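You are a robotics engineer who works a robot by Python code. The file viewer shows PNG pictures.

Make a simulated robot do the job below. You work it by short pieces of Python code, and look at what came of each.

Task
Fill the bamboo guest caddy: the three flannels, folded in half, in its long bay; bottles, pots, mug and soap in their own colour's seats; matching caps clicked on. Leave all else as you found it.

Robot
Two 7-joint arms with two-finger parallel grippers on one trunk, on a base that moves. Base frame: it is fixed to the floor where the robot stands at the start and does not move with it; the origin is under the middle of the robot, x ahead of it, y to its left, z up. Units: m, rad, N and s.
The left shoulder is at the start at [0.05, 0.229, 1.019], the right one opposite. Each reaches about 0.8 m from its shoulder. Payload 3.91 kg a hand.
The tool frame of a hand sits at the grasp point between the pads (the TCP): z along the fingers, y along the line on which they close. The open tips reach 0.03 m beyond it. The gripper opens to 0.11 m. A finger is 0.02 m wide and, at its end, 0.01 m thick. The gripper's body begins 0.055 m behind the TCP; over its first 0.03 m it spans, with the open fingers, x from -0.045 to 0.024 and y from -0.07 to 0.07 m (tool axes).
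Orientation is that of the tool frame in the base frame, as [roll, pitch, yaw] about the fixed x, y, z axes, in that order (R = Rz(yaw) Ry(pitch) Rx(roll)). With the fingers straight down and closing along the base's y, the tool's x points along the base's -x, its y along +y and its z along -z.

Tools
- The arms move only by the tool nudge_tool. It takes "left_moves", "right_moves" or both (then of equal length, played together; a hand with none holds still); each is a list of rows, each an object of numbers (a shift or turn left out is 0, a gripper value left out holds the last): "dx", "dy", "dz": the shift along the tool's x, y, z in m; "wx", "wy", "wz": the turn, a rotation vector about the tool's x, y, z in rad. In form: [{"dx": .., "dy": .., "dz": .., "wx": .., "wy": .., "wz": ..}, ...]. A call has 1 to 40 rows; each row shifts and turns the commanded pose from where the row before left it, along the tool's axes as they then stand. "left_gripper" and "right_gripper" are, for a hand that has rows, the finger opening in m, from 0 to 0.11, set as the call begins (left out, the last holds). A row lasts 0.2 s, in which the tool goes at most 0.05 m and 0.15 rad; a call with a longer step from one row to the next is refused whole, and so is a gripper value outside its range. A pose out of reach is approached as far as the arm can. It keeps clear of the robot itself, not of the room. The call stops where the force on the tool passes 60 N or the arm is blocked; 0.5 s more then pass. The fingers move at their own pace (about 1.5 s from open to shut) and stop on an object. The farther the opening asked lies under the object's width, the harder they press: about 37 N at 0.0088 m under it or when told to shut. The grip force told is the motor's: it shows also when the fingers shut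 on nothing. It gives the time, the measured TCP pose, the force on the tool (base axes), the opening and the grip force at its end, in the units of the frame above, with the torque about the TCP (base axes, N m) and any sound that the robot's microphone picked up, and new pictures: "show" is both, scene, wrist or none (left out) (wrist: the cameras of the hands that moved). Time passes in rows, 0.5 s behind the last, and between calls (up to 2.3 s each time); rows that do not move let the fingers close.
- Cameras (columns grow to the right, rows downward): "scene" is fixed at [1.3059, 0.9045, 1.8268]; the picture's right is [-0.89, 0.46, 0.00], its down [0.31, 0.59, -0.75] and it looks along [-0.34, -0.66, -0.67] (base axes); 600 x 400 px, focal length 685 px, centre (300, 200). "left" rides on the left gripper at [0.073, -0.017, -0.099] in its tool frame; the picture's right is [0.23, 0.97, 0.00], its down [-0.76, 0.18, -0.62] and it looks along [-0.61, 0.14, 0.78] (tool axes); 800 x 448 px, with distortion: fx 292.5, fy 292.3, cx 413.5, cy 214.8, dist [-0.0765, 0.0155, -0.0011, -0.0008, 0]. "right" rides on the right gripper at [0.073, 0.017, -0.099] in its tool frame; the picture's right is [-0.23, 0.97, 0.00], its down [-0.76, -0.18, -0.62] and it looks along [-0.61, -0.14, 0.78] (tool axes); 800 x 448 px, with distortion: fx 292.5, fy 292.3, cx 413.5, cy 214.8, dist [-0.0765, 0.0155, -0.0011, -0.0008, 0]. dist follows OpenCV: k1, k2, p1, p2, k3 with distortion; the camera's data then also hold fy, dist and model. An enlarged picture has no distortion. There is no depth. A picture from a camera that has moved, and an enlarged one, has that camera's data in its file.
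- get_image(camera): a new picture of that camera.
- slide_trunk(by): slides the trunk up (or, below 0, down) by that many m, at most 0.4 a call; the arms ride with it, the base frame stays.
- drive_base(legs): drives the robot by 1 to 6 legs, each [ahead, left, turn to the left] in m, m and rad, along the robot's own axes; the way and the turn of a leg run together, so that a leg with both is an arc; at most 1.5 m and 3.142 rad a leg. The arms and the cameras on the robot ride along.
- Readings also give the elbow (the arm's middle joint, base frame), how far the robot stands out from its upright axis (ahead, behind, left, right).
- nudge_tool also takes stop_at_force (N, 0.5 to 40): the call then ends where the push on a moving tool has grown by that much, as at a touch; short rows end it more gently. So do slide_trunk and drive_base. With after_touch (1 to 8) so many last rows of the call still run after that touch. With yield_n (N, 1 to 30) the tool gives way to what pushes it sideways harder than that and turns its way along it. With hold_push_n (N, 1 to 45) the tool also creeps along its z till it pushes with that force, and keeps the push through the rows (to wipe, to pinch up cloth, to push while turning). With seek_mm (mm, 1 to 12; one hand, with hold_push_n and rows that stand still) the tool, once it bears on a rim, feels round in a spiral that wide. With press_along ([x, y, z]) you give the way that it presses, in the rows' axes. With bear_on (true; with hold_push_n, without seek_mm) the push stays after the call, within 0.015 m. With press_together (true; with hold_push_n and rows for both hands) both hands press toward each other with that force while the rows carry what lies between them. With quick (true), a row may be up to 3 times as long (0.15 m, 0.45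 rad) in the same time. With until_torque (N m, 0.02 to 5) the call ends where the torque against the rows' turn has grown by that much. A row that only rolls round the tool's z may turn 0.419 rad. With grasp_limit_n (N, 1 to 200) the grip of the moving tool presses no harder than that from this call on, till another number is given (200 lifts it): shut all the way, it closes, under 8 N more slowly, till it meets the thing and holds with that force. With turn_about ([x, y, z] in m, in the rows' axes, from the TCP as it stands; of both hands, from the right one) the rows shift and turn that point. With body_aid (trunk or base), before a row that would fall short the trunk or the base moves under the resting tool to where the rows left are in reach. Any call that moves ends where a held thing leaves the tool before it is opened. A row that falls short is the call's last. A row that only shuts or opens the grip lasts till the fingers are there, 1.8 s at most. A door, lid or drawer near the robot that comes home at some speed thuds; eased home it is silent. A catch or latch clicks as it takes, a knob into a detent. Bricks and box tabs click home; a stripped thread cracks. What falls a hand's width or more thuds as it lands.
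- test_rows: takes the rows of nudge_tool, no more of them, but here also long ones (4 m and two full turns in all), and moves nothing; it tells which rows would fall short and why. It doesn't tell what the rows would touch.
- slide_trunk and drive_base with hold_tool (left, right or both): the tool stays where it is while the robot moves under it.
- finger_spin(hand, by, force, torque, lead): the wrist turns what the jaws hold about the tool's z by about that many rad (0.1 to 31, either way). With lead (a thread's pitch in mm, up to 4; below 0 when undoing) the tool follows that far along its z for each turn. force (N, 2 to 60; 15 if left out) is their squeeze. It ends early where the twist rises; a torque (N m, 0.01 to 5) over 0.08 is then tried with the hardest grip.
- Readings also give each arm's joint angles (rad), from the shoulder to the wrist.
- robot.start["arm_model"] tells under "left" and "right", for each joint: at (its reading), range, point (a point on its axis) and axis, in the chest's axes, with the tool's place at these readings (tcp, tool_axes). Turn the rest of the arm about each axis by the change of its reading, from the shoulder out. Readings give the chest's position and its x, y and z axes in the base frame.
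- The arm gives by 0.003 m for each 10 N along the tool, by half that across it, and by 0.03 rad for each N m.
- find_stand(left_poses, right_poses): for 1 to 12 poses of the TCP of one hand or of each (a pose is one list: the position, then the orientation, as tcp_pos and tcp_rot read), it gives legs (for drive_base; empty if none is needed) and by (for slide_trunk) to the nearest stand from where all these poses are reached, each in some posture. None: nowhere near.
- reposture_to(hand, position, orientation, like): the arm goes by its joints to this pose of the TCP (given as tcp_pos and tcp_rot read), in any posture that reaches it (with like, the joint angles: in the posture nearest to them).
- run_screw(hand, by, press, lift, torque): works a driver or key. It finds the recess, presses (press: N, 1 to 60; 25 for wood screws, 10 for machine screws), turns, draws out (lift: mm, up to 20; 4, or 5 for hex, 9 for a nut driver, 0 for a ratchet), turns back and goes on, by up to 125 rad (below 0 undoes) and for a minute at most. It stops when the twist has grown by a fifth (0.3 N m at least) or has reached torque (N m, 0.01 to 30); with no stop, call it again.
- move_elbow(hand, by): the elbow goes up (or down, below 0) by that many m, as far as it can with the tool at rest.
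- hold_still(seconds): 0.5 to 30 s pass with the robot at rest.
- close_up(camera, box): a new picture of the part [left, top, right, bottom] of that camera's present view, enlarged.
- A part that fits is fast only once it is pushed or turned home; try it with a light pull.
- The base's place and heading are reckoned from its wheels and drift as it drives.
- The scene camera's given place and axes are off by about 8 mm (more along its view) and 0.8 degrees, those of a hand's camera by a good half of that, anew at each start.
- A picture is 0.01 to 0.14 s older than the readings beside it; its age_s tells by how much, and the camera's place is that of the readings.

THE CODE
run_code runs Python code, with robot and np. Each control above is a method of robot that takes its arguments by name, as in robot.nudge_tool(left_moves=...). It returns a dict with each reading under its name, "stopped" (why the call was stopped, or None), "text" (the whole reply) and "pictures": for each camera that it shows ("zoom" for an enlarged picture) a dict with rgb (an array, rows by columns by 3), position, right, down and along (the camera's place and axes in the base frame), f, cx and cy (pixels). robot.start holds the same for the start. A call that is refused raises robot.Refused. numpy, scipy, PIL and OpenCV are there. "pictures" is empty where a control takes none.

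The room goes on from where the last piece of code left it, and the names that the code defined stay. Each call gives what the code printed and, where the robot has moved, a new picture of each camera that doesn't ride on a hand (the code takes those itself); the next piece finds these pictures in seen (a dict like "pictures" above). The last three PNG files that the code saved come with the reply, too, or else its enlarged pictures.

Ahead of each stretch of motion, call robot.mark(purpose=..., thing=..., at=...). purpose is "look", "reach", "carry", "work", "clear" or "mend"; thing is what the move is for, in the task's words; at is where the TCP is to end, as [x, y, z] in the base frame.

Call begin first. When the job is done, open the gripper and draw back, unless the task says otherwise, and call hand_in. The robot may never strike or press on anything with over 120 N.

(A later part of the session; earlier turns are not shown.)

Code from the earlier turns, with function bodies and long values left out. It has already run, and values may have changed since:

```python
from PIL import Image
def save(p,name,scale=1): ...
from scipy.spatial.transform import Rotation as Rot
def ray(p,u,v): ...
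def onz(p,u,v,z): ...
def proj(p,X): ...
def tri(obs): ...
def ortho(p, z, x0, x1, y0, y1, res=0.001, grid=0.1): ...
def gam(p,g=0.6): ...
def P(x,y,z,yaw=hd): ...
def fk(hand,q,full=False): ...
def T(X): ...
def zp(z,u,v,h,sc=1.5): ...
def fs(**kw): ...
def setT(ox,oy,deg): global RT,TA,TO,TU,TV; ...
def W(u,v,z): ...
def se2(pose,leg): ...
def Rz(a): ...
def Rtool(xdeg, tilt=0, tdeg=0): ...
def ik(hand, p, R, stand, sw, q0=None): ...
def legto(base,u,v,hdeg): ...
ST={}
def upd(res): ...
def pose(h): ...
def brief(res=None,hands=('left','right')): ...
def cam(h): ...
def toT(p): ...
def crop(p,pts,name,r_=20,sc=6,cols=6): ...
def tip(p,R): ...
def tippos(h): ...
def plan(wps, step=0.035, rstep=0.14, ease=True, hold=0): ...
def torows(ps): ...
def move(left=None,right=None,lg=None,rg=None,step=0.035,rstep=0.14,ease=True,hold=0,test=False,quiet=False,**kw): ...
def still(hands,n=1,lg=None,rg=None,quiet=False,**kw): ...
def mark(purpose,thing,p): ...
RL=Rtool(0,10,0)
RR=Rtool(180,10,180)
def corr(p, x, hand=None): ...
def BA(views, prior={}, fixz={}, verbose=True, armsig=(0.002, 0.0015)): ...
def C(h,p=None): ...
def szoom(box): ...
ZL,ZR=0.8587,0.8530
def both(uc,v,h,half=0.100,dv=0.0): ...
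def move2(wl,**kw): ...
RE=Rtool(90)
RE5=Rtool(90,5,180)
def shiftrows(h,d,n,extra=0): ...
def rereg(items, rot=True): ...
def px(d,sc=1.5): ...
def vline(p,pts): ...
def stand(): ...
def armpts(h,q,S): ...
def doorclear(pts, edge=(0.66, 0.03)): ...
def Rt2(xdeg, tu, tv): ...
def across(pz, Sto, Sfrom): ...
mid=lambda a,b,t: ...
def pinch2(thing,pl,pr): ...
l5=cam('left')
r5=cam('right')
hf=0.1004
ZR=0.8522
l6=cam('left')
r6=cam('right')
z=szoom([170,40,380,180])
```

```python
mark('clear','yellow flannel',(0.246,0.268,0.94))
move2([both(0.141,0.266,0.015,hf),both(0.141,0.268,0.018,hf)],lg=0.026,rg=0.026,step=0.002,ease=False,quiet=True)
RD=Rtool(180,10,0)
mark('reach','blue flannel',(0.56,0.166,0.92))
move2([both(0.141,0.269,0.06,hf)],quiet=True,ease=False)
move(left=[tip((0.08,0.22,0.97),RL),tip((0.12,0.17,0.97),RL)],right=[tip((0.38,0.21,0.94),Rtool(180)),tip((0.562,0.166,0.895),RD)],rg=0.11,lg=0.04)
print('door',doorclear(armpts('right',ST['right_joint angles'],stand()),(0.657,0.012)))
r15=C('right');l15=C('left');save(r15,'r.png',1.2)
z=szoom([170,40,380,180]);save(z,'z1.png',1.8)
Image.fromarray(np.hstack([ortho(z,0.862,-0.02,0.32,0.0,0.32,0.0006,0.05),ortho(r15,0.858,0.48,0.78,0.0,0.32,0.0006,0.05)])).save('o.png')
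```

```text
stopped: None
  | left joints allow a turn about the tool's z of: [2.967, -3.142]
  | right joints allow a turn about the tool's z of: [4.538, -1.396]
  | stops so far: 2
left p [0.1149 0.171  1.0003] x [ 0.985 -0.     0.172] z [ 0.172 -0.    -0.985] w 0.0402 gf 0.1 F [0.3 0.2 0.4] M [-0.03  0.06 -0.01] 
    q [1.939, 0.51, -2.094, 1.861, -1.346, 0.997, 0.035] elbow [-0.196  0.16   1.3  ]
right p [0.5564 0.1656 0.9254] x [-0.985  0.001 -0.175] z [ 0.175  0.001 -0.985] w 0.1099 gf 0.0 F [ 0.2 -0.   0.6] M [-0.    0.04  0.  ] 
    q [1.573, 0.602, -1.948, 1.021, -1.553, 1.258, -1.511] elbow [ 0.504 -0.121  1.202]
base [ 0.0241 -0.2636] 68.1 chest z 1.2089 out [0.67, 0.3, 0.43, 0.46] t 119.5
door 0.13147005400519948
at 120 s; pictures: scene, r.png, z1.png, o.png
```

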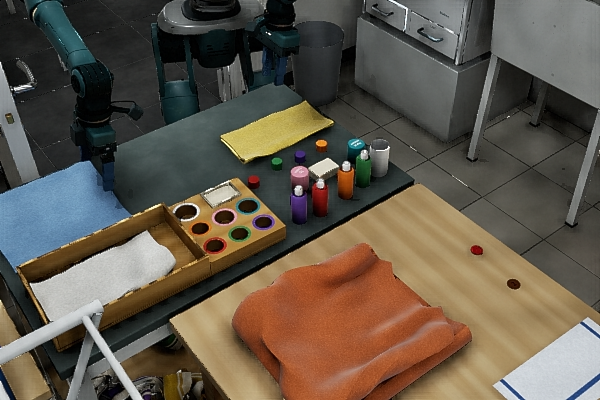

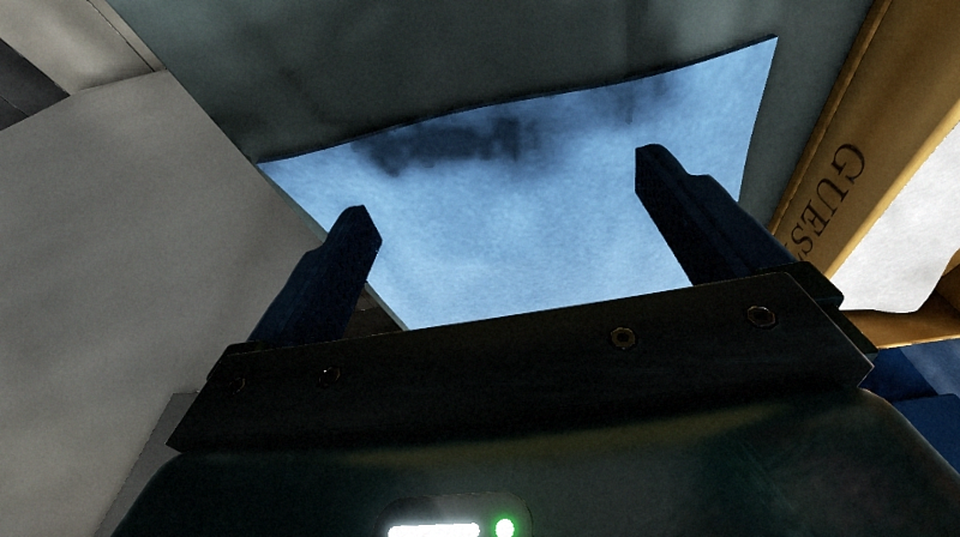

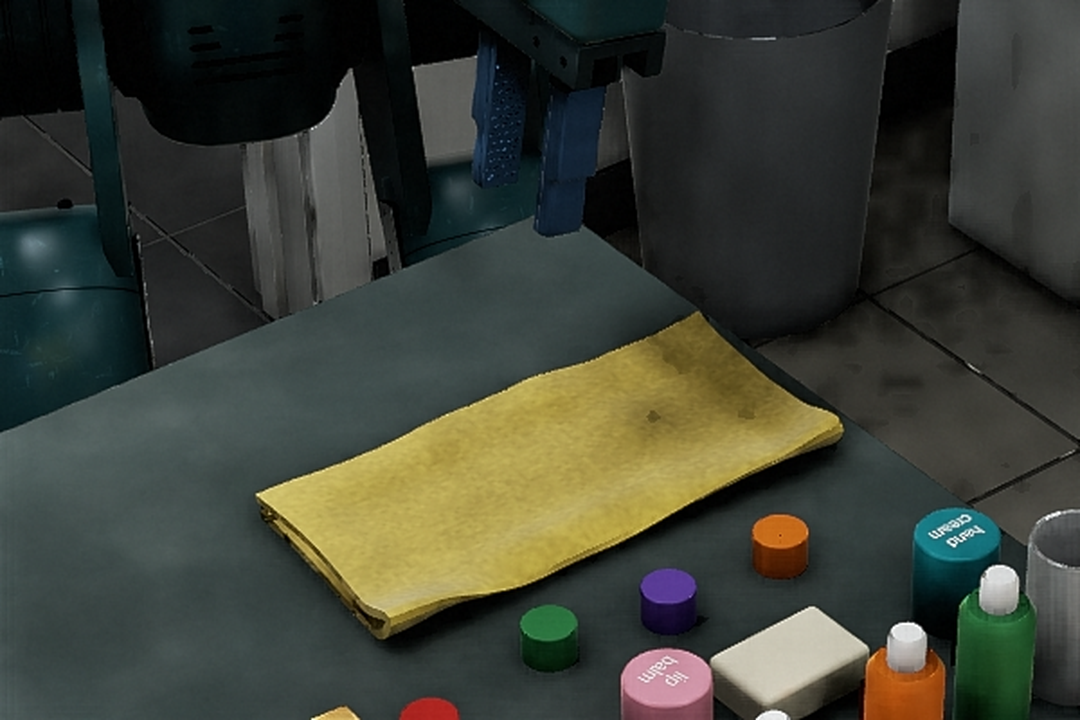

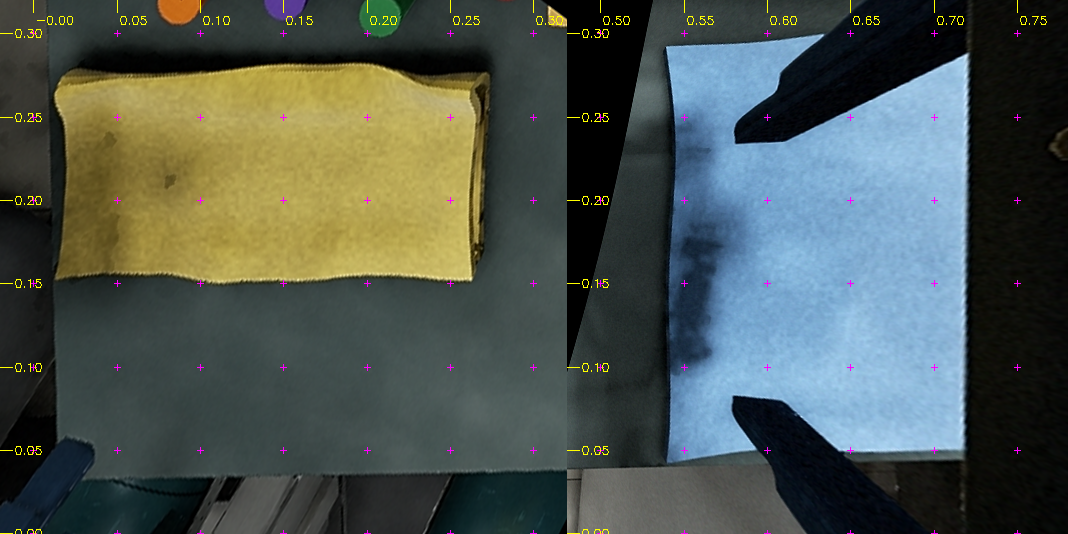

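```python
mark('reach','blue flannel',(0.556,0.168,0.882))
move(right=[tip((0.561,0.168,0.859),RD)],step=0.02,quiet=True)
still(('right',),5,hold_push_n=4,bear_on=True);print(tippos('right'))
mark('work','blue flannel',(0.30,0.165,0.882))
if ST['right_contact_force'][2]>1.5:
    rows=shiftrows('right',(-0.006,0,0),1)+shiftrows('right',(-0.244,-0.003,0),14)+shiftrows('right',(-0.006,0,0),1)
    res=upd(robot.nudge_tool(right_moves=rows,hold_push_n=4));brief(res,('right',));print(tippos('right'))
r15=C('right');save(r15,'r.png',1.2)
z=szoom([70,80,340,230]);save(z,'z1.png',1.8)
Image.fromarray(ortho(z,0.858,0.2,0.62,0.0,0.32,0.0005,0.05)).save('o.png')
```

```text
stopped: None
  | right joints allow a turn about the tool's z of: [4.538, -1.396]
  | stops so far: 2
right p [0.5567 0.1675 0.8829] x [-0.985  0.001 -0.175] z [ 0.175  0.001 -0.985] w 0.1099 gf 0.0 F [ 0.4 -0.3  2.2] M [-0.03  0.09 -0.01] 
    q [1.484, 0.559, -1.948, 0.937, -1.562, 1.189, -1.531] elbow [ 0.494 -0.111  1.178]
base [ 0.0241 -0.2636] 68.1 chest z 1.2089 out [0.67, 0.3, 0.43, 0.45] t 121.7
[0.5619 0.1676 0.8534]
stopped: None
  | right joints allow a turn about the tool's z of: [3.84, -2.094]
  | stops so far: 2
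right p [0.3063 0.1662 0.8812] x [-0.983  0.007 -0.184] z [ 0.184  0.    -0.983] w 0.1099 gf 0.1 F [10.2 -0.2 12. ] M [-0.04 -0.17 -0.01] 
    q [1.513, 0.298, -1.951, 1.388, -1.7, 1.295, -0.805] elbow [ 0.436 -0.056  1.184]
base [ 0.0241 -0.2636] 68.1 chest z 1.2089 out [0.58, 0.3, 0.43, 0.38] t 125.4
[0.3118 0.1663 0.8517]
at 125 s; pictures: scene, r.png, z1.png, o.png
```

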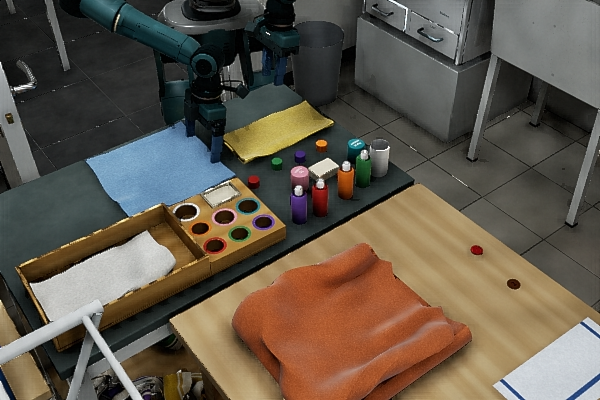

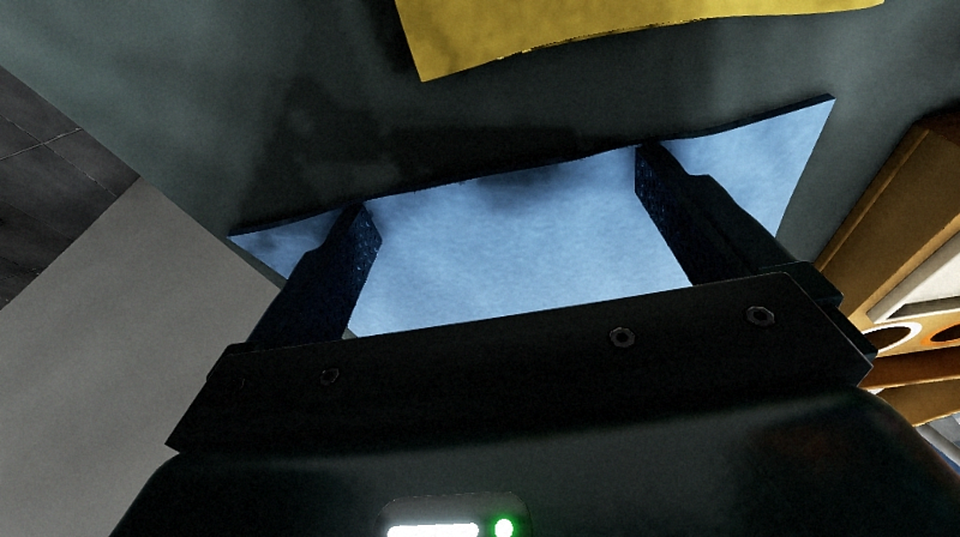

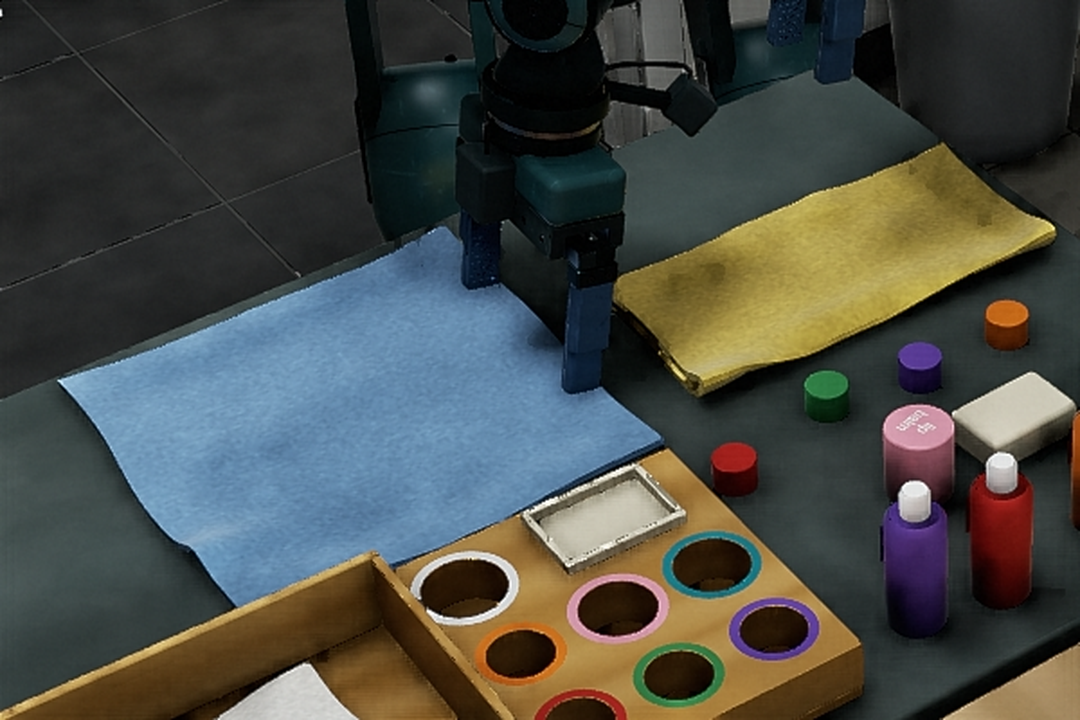

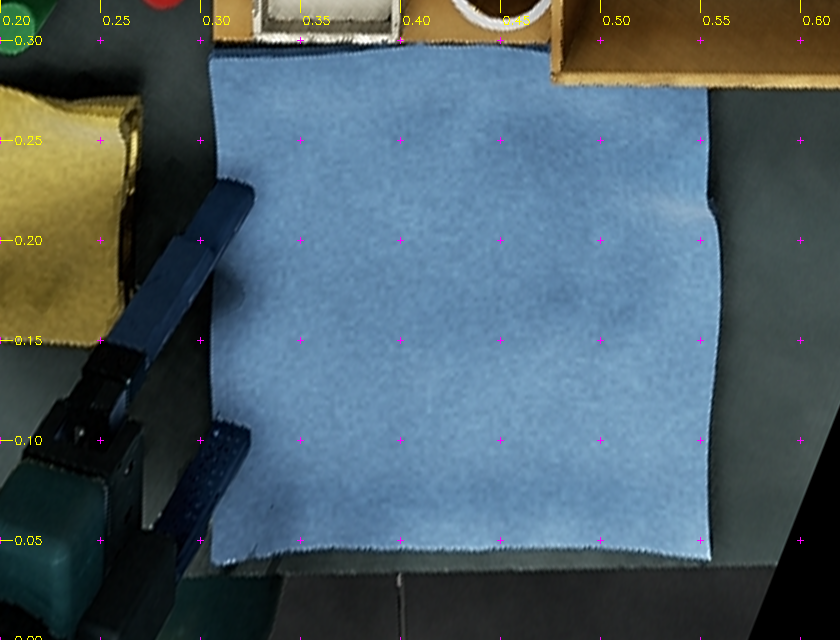

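```python
mark('reach','blue flannel',(0.545,0.167,0.94))
move(left=[tip((0.12,0.17,0.97),RL),tip((0.20,0.168,0.955),RL),tip((0.322,0.165,0.92),RL)],right=[tip((0.314,0.166,0.88),RD),tip((0.43,0.167,0.91),Rtool(180)),tip((0.538,0.167,0.915),RR)],lg=0.04,rg=0.04,step=[0.02,0.035,0.035])
print('door',doorclear(armpts('right',ST['right_joint angles'],stand()),(0.657,0.012)))
l14=C('left');r14=C('right')
Image.fromarray(np.hstack([ortho(l14,0.858,0.26,0.44,0.0,0.32,0.0005,0.02),ortho(r14,0.858,0.42,0.62,0.0,0.32,0.0005,0.02)])).save('o.png')
```

```text
stopped: None
  | left joints allow a turn about the tool's z of: [2.793, -3.316]
  | right joints allow a turn about the tool's z of: [4.887, -1.222]
  | stops so far: 2
left p [0.3164 0.1649 0.9494] x [0.985 0.003 0.174] z [ 0.174 -0.001 -0.985] w 0.0402 gf 0.1 F [ 0.4 -0.2  0.2] M [ 0.01  0.05 -0.01] 
    q [1.656, -0.133, -1.993, 1.047, -1.251, 1.072, -0.079] elbow [-0.     0.125  1.227]
right p [0.5386 0.1679 0.9374] x [-0.983 -0.003  0.182] z [-0.182 -0.009 -0.983] w 0.0397 gf 0.1 F [-0.2  0.  -0.4] M [ 0.01 -0.   -0.01] 
    q [1.477, 0.581, -1.717, 0.782, -1.306, 1.421, -1.792] elbow [ 0.499 -0.116  1.181]
base [ 0.0241 -0.2636] 68.1 chest z 1.2093 out [0.66, 0.3, 0.3, 0.45] t 128.0
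door 0.11259482602511196
at 128 s; pictures: scene, o.png
```

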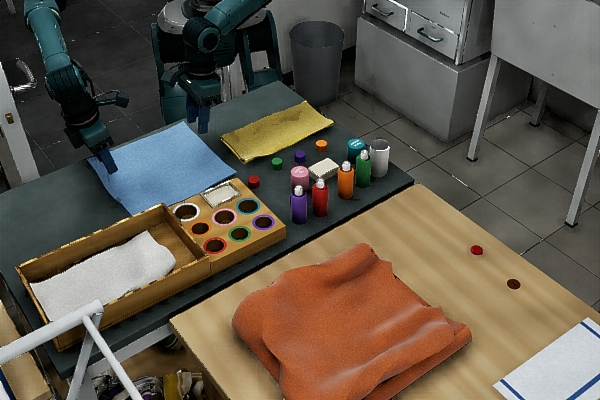

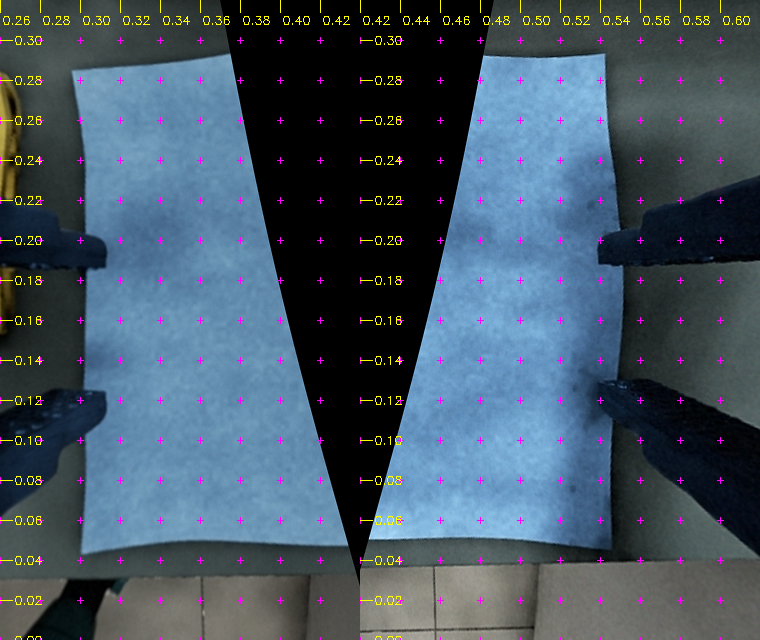

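```python
pinch2('blue flannel',(0.325,0.1655),(0.528,0.169))
l5=cam('left');r5=cam('right');save(l5,'l.png',1.0);save(r5,'r.png',1.0)
```

```text
[0.325  0.166  0.8586] [0.5287 0.1691 0.852 ] 5.0 5.3
stopped: None
  | left joints allow a turn about the tool's z of: [2.793, -3.316]
  | right joints allow a turn about the tool's z of: [4.887, -1.047]
  | stops so far: 2
left p [0.3206 0.1662 0.888 ] x [ 0.984 -0.006  0.18 ] z [ 0.18   0.    -0.984] w 0.0041 gf 37.1 F [1.1 1.4 6.8] M [-0.01  0.04 -0.02] 
    q [1.518, -0.183, -2.039, 0.927, -1.3, 0.998, -0.131] elbow [0.013 0.116 1.185]
right p [0.5322 0.1695 0.8811] x [-0.985  0.001  0.174] z [-0.174  0.006 -0.985] w 0.0041 gf 37.1 F [-0.7 -0.4  6.5] M [ 0.01 -0.   -0.02] 
    q [1.37, 0.532, -1.712, 0.707, -1.319, 1.318, -1.826] elbow [ 0.487 -0.108  1.152]
base [ 0.0242 -0.2636] 68.1 chest z 1.2096 out [0.66, 0.3, 0.3, 0.43] t 132.7
[0.326  0.1662 0.8585] [0.5269 0.1697 0.8516]
at 133 s; pictures: scene, l.png, r.png
```

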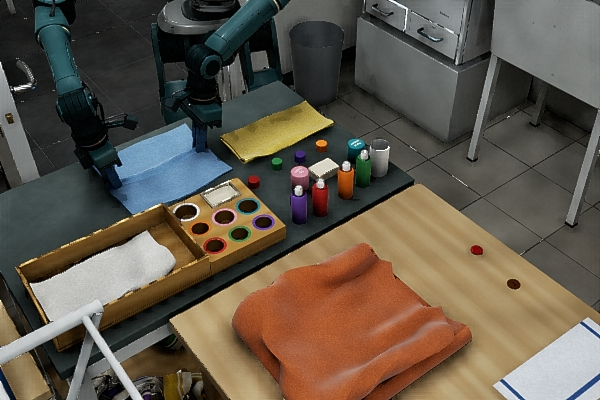

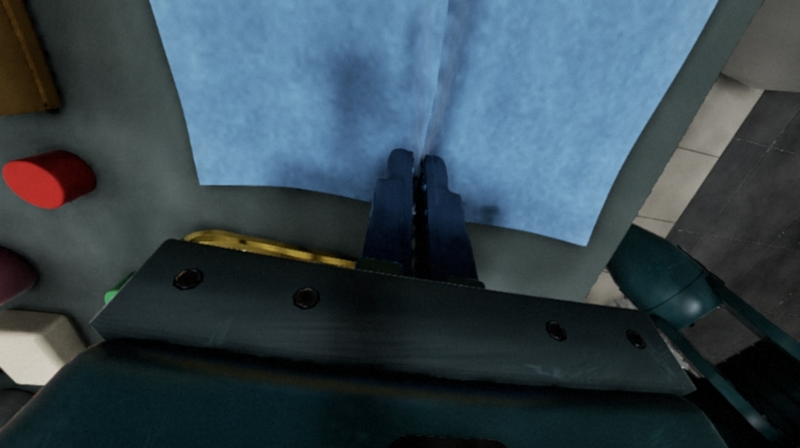

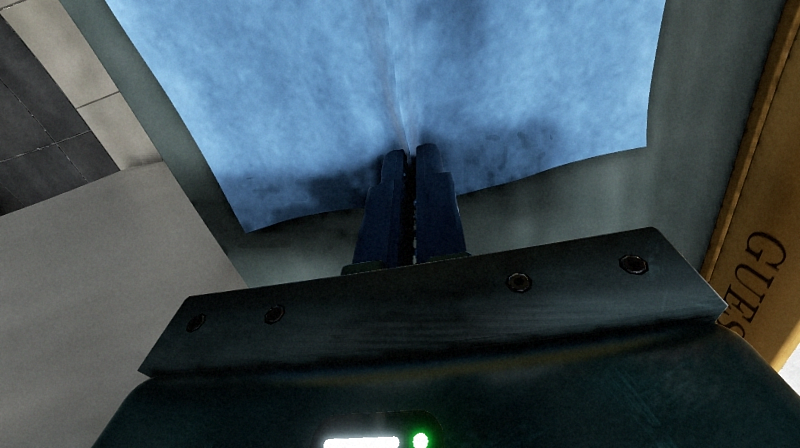

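```python
def botht(uc,v,h,half,tv=0,dv=0):
    A=Rot.from_rotvec(np.array([1,0,0])*np.radians(tv)).as_matrix()
    return tip((uc-half,v-dv,ZL+h),A@RL),tip((uc+half,v+dv,ZR+h),A@RR)
hf=0.1005
mark('work','blue flannel',(0.51,0.125,1.01))
move2([botht(0.4265,0.168,0.06,hf,0,0.0017),botht(0.42,0.155,0.115,hf,0,0.001),botht(0.407,0.125,0.13,hf)],step=0.022)
print('door',doorclear(armpts('right',ST['right_joint angles'],stand()),(0.657,0.012)))
z=szoom([70,30,300,190]);save(z,'z1.png',1.5)
l6=cam('left');r6=cam('right');save(l6,'l.png',1.0);save(r6,'r.png',1.0)
pathB=[botht(0.407,0.13,0.108,hf),botht(0.407,0.172,0.09,hf,0),botht(0.407,0.208,0.058,hf,5),botht(0.407,0.237,0.025,hf,10),botht(0.407,0.25,0.012,hf,12)]
move2(pathB,step=0.018,test=True)
```

```text
stopped: None
  | left joints allow a turn about the tool's z of: [3.142, -3.316]
  | right joints allow a turn about the tool's z of: [4.538, -1.396]
  | stops so far: 2
left p [0.3027 0.1241 1.015 ] x [ 0.987 -0.002  0.163] z [ 0.163  0.001 -0.987] w 0.0041 gf 37.8 F [ 0.4 -0.1  0.2] M [-0.01  0.04 -0.05] 
    q [1.813, -0.066, -1.922, 1.292, -1.241, 1.134, 0.084] elbow [-0.02   0.129  1.277]
right p [0.5129 0.1242 1.0085] x [-0.985  0.003  0.174] z [-0.174  0.003 -0.985] w 0.0041 gf 36.7 F [-0.3  0.1 -0.4] M [-0.01 -0.03 -0.01] 
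    q [1.609, 0.815, -1.684, 1.239, -1.342, 1.491, -1.545] elbow [ 0.537 -0.176  1.216]
base [ 0.0241 -0.2636] 68.1 chest z 1.2094 out [0.61, 0.3, 0.3, 0.5] t 135.0
door 0.09817940057571732
11 rows: every row is in reach
at 136 s; pictures: scene, z1.png, l.png, r.png
```

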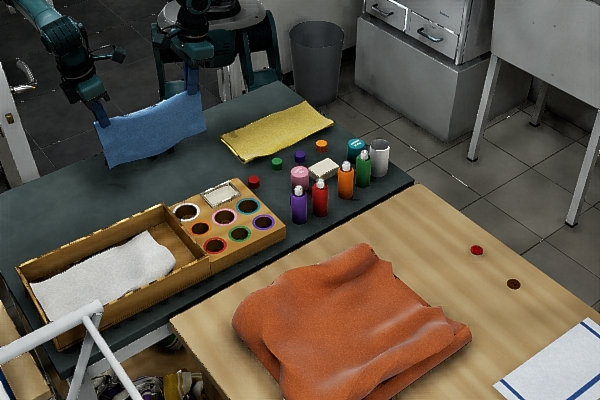

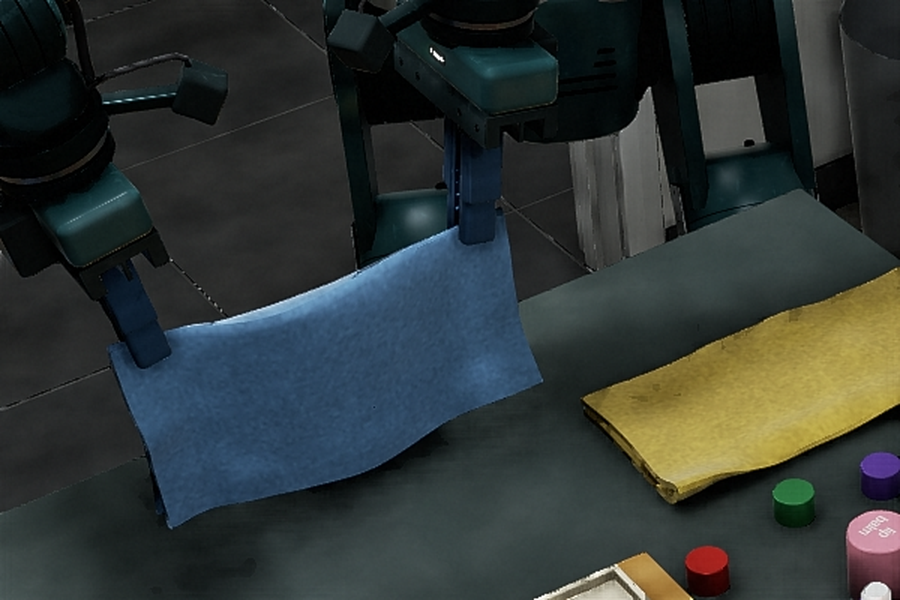

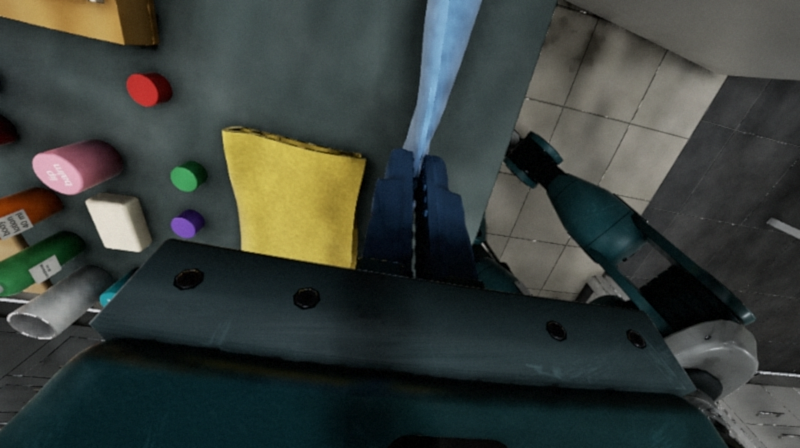

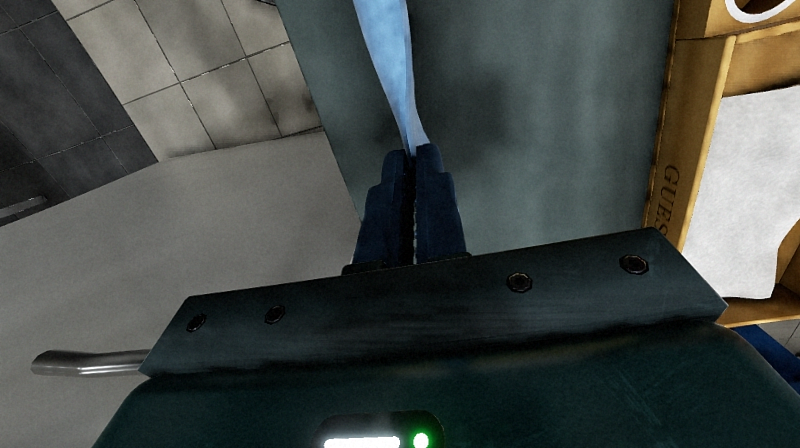

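```python
hf=0.101
pathB=[botht(0.407,0.13,0.108,hf),botht(0.407,0.172,0.09,hf,0),botht(0.407,0.208,0.058,hf,5),botht(0.407,0.237,0.025,hf,10),botht(0.407,0.25,0.012,hf,12)]
mark('work','blue flannel',(0.513,0.244,0.893))
move2(pathB,step=0.018)
z=szoom([100,90,280,220]);save(z,'z1.png',1.8)
l6=cam('left');r6=cam('right');save(l6,'l.png',1.0);save(r6,'r.png',1.0)
```

```text
stopped: None
  | left joints allow a turn about the tool's z of: [2.793, -3.142]
  | right joints allow a turn about the tool's z of: [4.887, -1.047]
  | stops so far: 2
left p [0.3002 0.2435 0.9001] x [ 0.984 -0.037  0.174] z [ 0.178  0.205 -0.963] w 0.0041 gf 36.9 F [ 1.  -0.5  0.9] M [-0.19  0.05  0.  ] 
    q [1.555, -0.133, -2.086, 0.897, -1.443, 0.953, -0.141] elbow [-0.001  0.126  1.195]
right p [0.513  0.2432 0.8923] x [-0.985 -0.044  0.167] z [-0.173  0.199 -0.965] w 0.0041 gf 37.2 F [-0.9 -0.7  0.1] M [-0.1   0.   -0.01] 
    q [1.351, 0.34, -1.599, 0.435, -1.326, 1.204, -1.957] elbow [ 0.443 -0.069  1.144]
base [ 0.0241 -0.2636] 68.1 chest z 1.2094 out [0.71, 0.3, 0.3, 0.37] t 138.7
at 139 s; pictures: scene, z1.png, l.png, r.png
```

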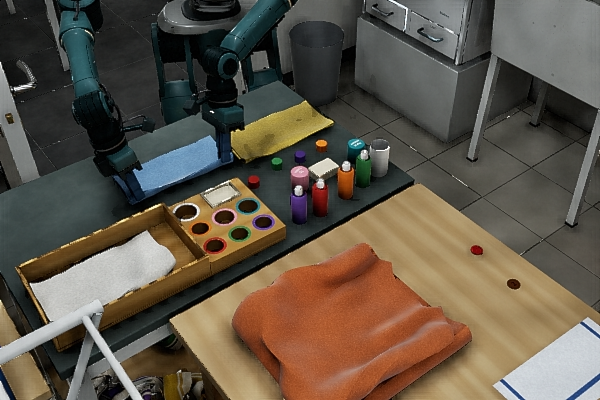

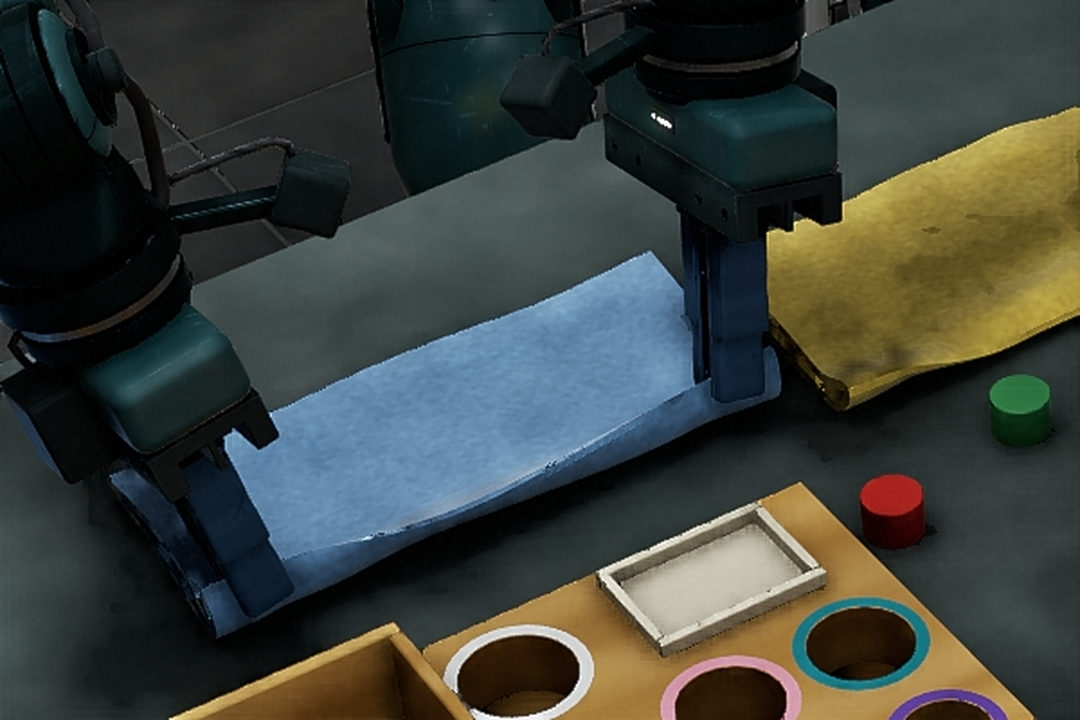

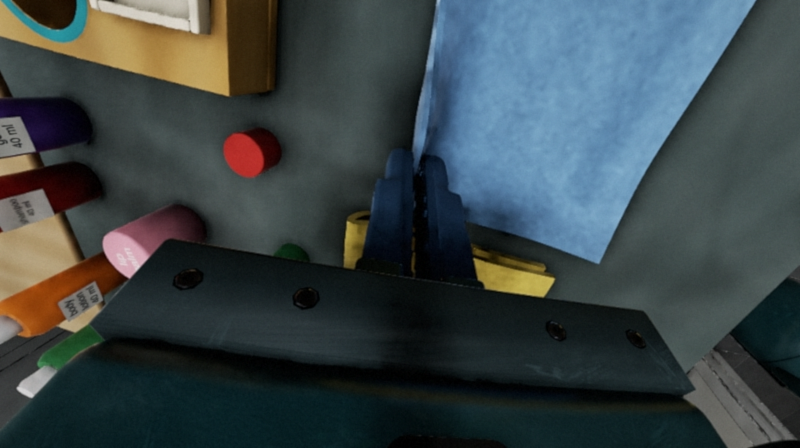

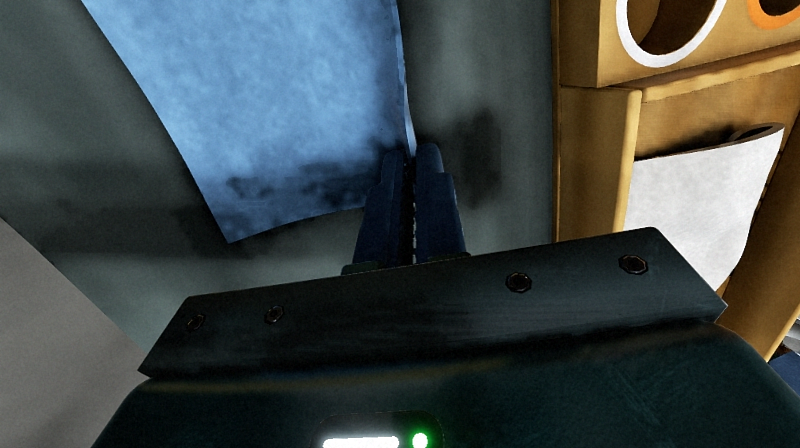

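```python
mark('clear','blue flannel',(0.513,0.25,0.94))
move2([botht(0.407,0.252,0.016,hf,12),botht(0.407,0.255,0.019,hf,12)],lg=0.028,rg=0.028,step=0.002,ease=False,quiet=True)
a=botht(0.407,0.255,0.06,hf,12)
mark('reach','blue flannel',(0.515,0.20,0.93))
move(left=[a[0],tip((0.05,0.16,1.0),RL)],right=[a[1],tip((0.512,0.20,0.90),RE5)],rg=0.05)
print('door',doorclear(armpts('right',ST['right_joint angles'],stand()),(0.657,0.012)))
r7=C('right');save(r7,'r.png',1.2)
z=szoom([100,90,280,220]);save(z,'z1.png',1.8)
Image.fromarray(np.hstack([ortho(z,0.862,0.25,0.58,0.08,0.3,0.0006,0.05),ortho(r7,0.856,0.42,0.58,0.08,0.3,0.0006,0.02)])).save('o.png')
```

```text
stopped: None
  | left joints allow a turn about the tool's z of: [2.967, -3.142]
  | right joints allow a turn about the tool's z of: [3.142, -2.793]
  | stops so far: 2
left p [0.046  0.1582 1.03  ] x [0.985 0.001 0.172] z [ 0.172  0.004 -0.985] w 0.0281 gf 0.1 F [0.4 0.  0.2] M [-0.02  0.06 -0.02] 
    q [2.072, 0.74, -2.131, 2.075, -1.342, 1.051, 0.009] elbow [-0.27   0.139  1.315]
right p [0.5142 0.2002 0.9299] x [0.006 1.    0.   ] z [-0.081  0.    -0.997] w 0.05 gf 0.0 F [0.  0.  0.1] M [-0.   -0.01  0.  ] 
    q [1.494, 0.466, -1.787, 0.74, -1.349, 1.36, -0.131] elbow [ 0.475 -0.089  1.182]
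base [ 0.0241 -0.2636] 68.1 chest z 1.2088 out [0.72, 0.3, 0.5, 0.42] t 143.7
door 0.14918193647830938
at 144 s; pictures: scene, r.png, z1.png, o.png
```

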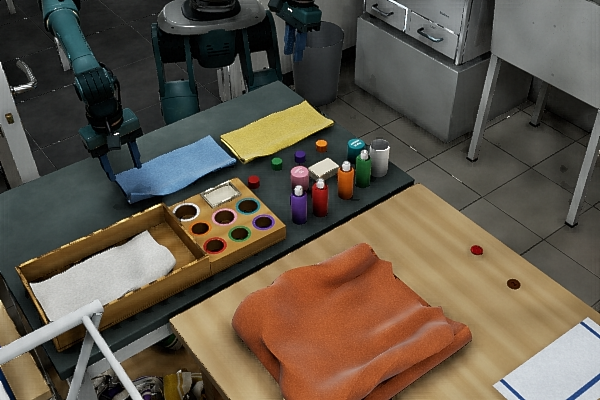

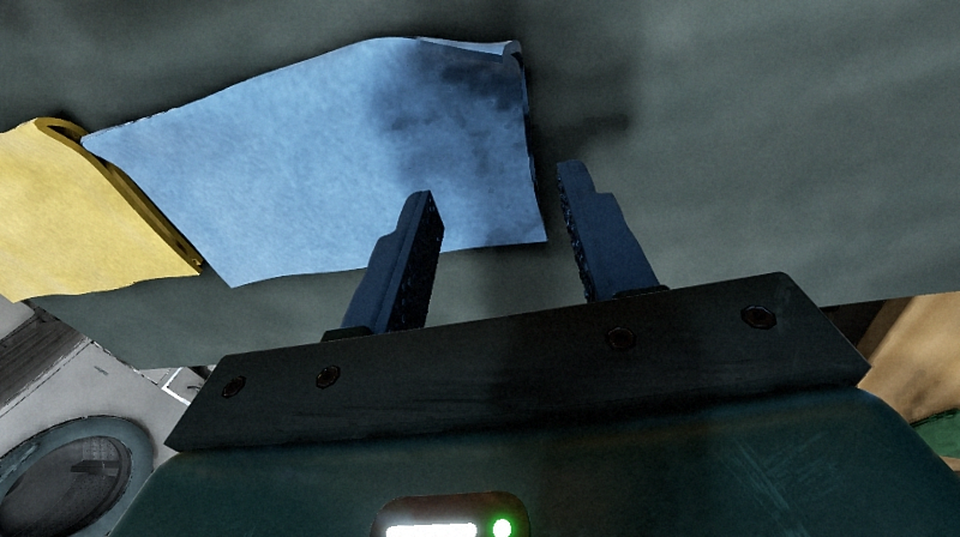

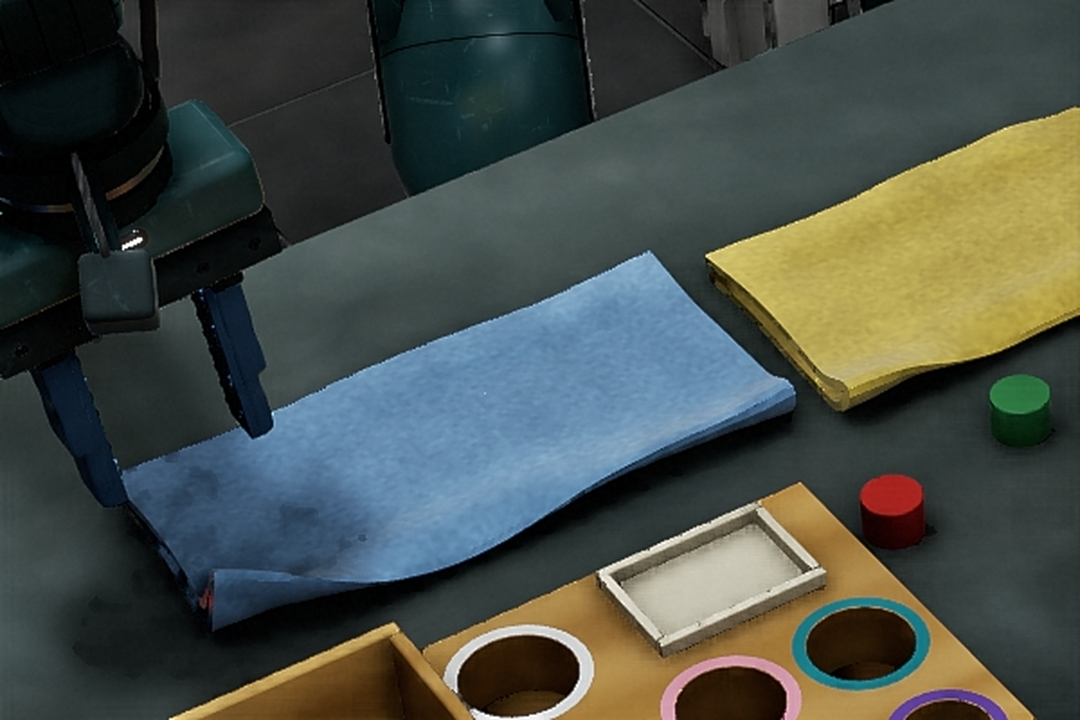

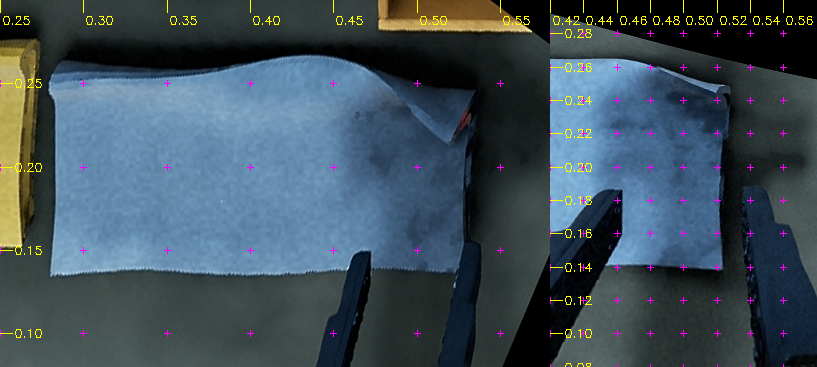

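```python
def edgepinch(thing,ue,v):
    uc=ue-0.020
    mark('reach',thing,(uc+0.003,v,0.882))
    move(right=[tip((uc+0.001,v,0.872),RE5),tip((uc+0.0005,v,0.857),RE5)],step=[0.03,0.012],rg=0.05,quiet=True)
    for i in range(3):
        still(('right',),4 if i==0 else 2,hold_push_n=5,bear_on=True,quiet=True);print(tippos('right'),ST['right_contact_force'])
        if ST['right_contact_force'][2]>2.5: break
    else: raise RuntimeError('no touch')
    res=upd(robot.nudge_tool(right_moves=shiftrows('right',(-0.009,0,0),1,1),right_gripper=0.028,hold_push_n=5,bear_on=True))
    global mid_pic
    mid_pic=C('right')
    res=upd(robot.nudge_tool(right_moves=shiftrows('right',(-0.008,0,0),1,3),right_gripper=0.0,hold_push_n=4));brief(res,('right',));print(tippos('right'))
edgepinch('blue flannel',0.526,0.201)
r9=C('right');save(mid_pic,'l.png',1.2);save(r9,'r.png',1.2)
z=szoom([100,130,210,220]);save(z,'z1.png',1.5)
```

```text
[0.5059 0.2013 0.8512] [0.6, -0.4, 3.3]
stopped: None
  | right joints allow a turn about the tool's z of: [3.142, -2.793]
  | stops so far: 2
right p [0.4907 0.2025 0.8855] x [0.001 1.    0.009] z [-0.092  0.009 -0.996] w 0.01 gf 33.2 F [-0.5  1.1  6.3] M [ 0.02  0.08 -0.03] 
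    q [1.412, 0.429, -1.785, 0.733, -1.36, 1.278, -0.11] elbow [ 0.466 -0.084  1.159]
base [ 0.0241 -0.2636] 68.1 chest z 1.2089 out [0.71, 0.3, 0.5, 0.4] t 147.9
[0.4879 0.2028 0.8556]
at 148 s; pictures: scene, l.png, r.png, z1.png
```

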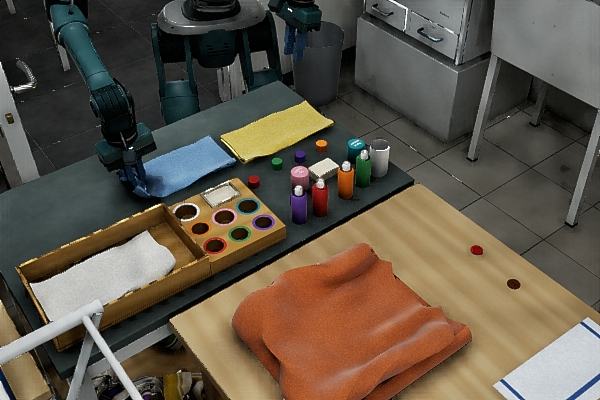

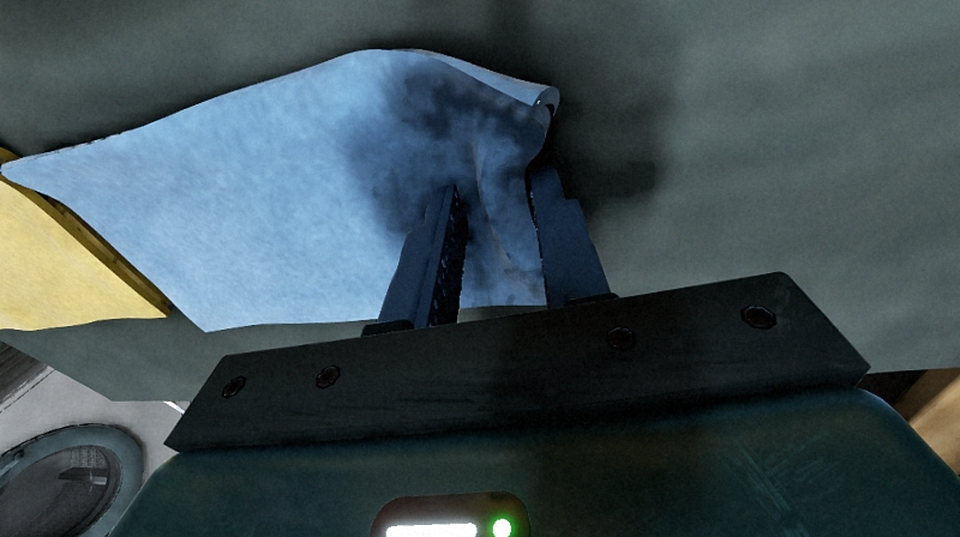

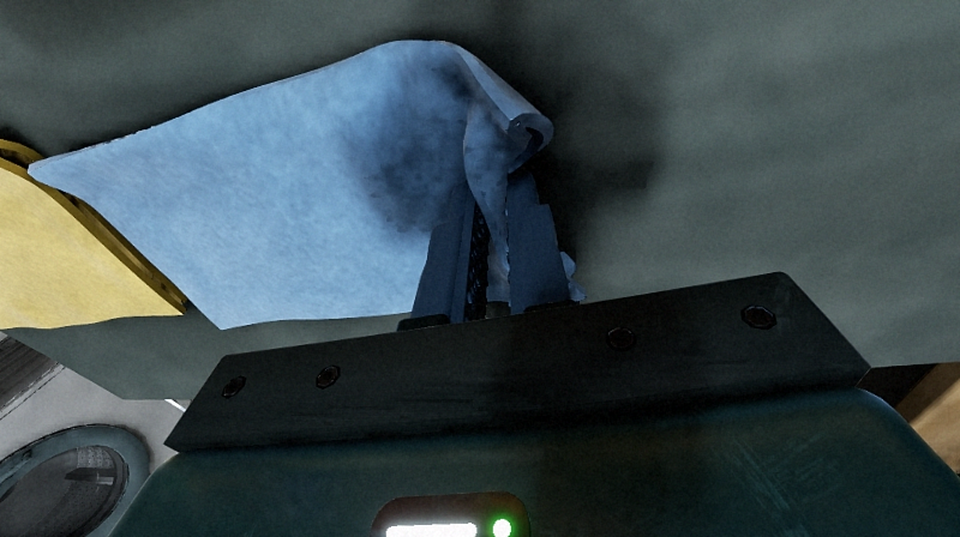

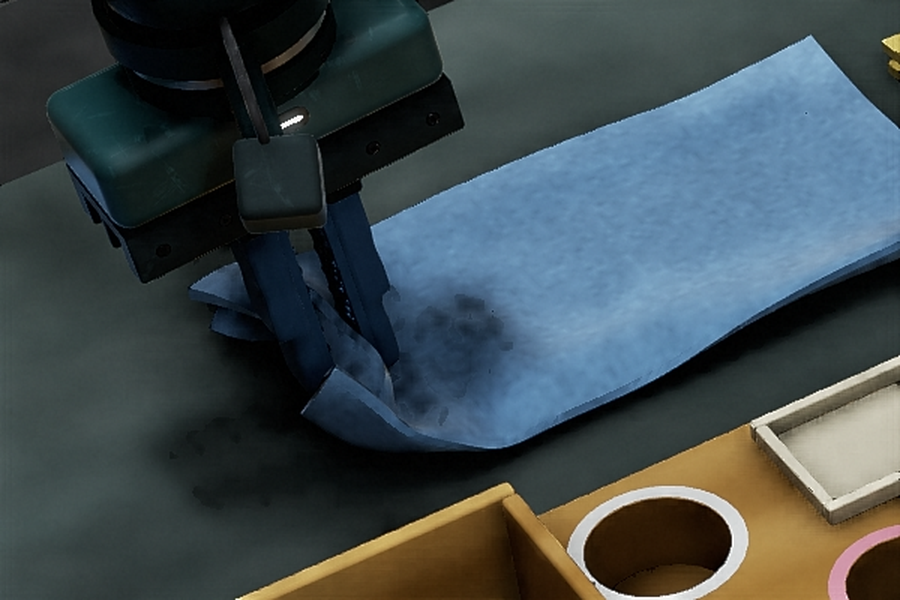

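```python
mark('carry','blue flannel',(0.38,0.18,1.18))
move(right=[tip((0.484,0.202,0.89),RE5),tip((0.45,0.20,0.97),RE),tip((0.40,0.195,1.06),RE),tip((0.385,0.18,1.15),RE)],step=0.025)
z=szoom([80,0,300,190]);save(z,'z1.png',1.5)
if ST['right_width']>0.006:
    mark('carry','blue flannel',(0.12,0.28,1.18))
    lg=legto(ST['robot x, y, heading'],0.228,-0.276,118);print(lg)
    res=upd(robot.drive_base(legs=[lg]));brief(res)
r10=C('right');save(r10,'r.png',1.5);l10=C('left');save(l10,'l.png',1.5)
```

```text
stopped: None
  | right joints allow a turn about the tool's z of: [2.967, -3.316]
  | stops so far: 2
right p [0.3847 0.1796 1.1757] x [-0.006  1.    -0.007] z [ 0.002 -0.007 -1.   ] w 0.0089 gf 30.0 F [ 0.5  0.1 -0.3] M [ 0.01  0.13 -0.02] 
    q [1.944, 0.457, -1.7, 1.185, -1.272, 1.738, 0.339] elbow [ 0.466 -0.103  1.312]
base [ 0.0241 -0.2636] 68.1 chest z 1.2096 out [0.65, 0.3, 0.5, 0.42] t 151.3
[-0.02391036164223256, -0.2094874080168953, 0.8717059962951277]
stopped: None
  | stops so far: 2
left p [-0.0937  0.0095  1.0297] x [0.623 0.763 0.172] z [ 0.108  0.134 -0.985] w 0.0281 gf 0.1 F [0.2 0.4 0.1] M [-0.04  0.03 -0.01] 
    q [2.068, 0.738, -2.133, 2.07, -1.344, 1.051, 0.007] elbow [-0.279 -0.248  1.315]
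right p [0.1042 0.2843 1.175 ] x [-0.776  0.63  -0.007] z [ 0.008 -0.002 -1.   ] w 0.0084 gf 27.3 F [ 0.1 -0.   0. ] M [ 0.    0.03 -0.09] 
    q [1.944, 0.457, -1.702, 1.187, -1.274, 1.738, 0.342] elbow [0.375 0.168 1.312]
base [ 0.2225 -0.2789] 118.5 chest z 1.2097 out [0.65, 0.3, 0.5, 0.42] t 154.0
at 155 s; pictures: scene, z1.png, r.png, l.png
```

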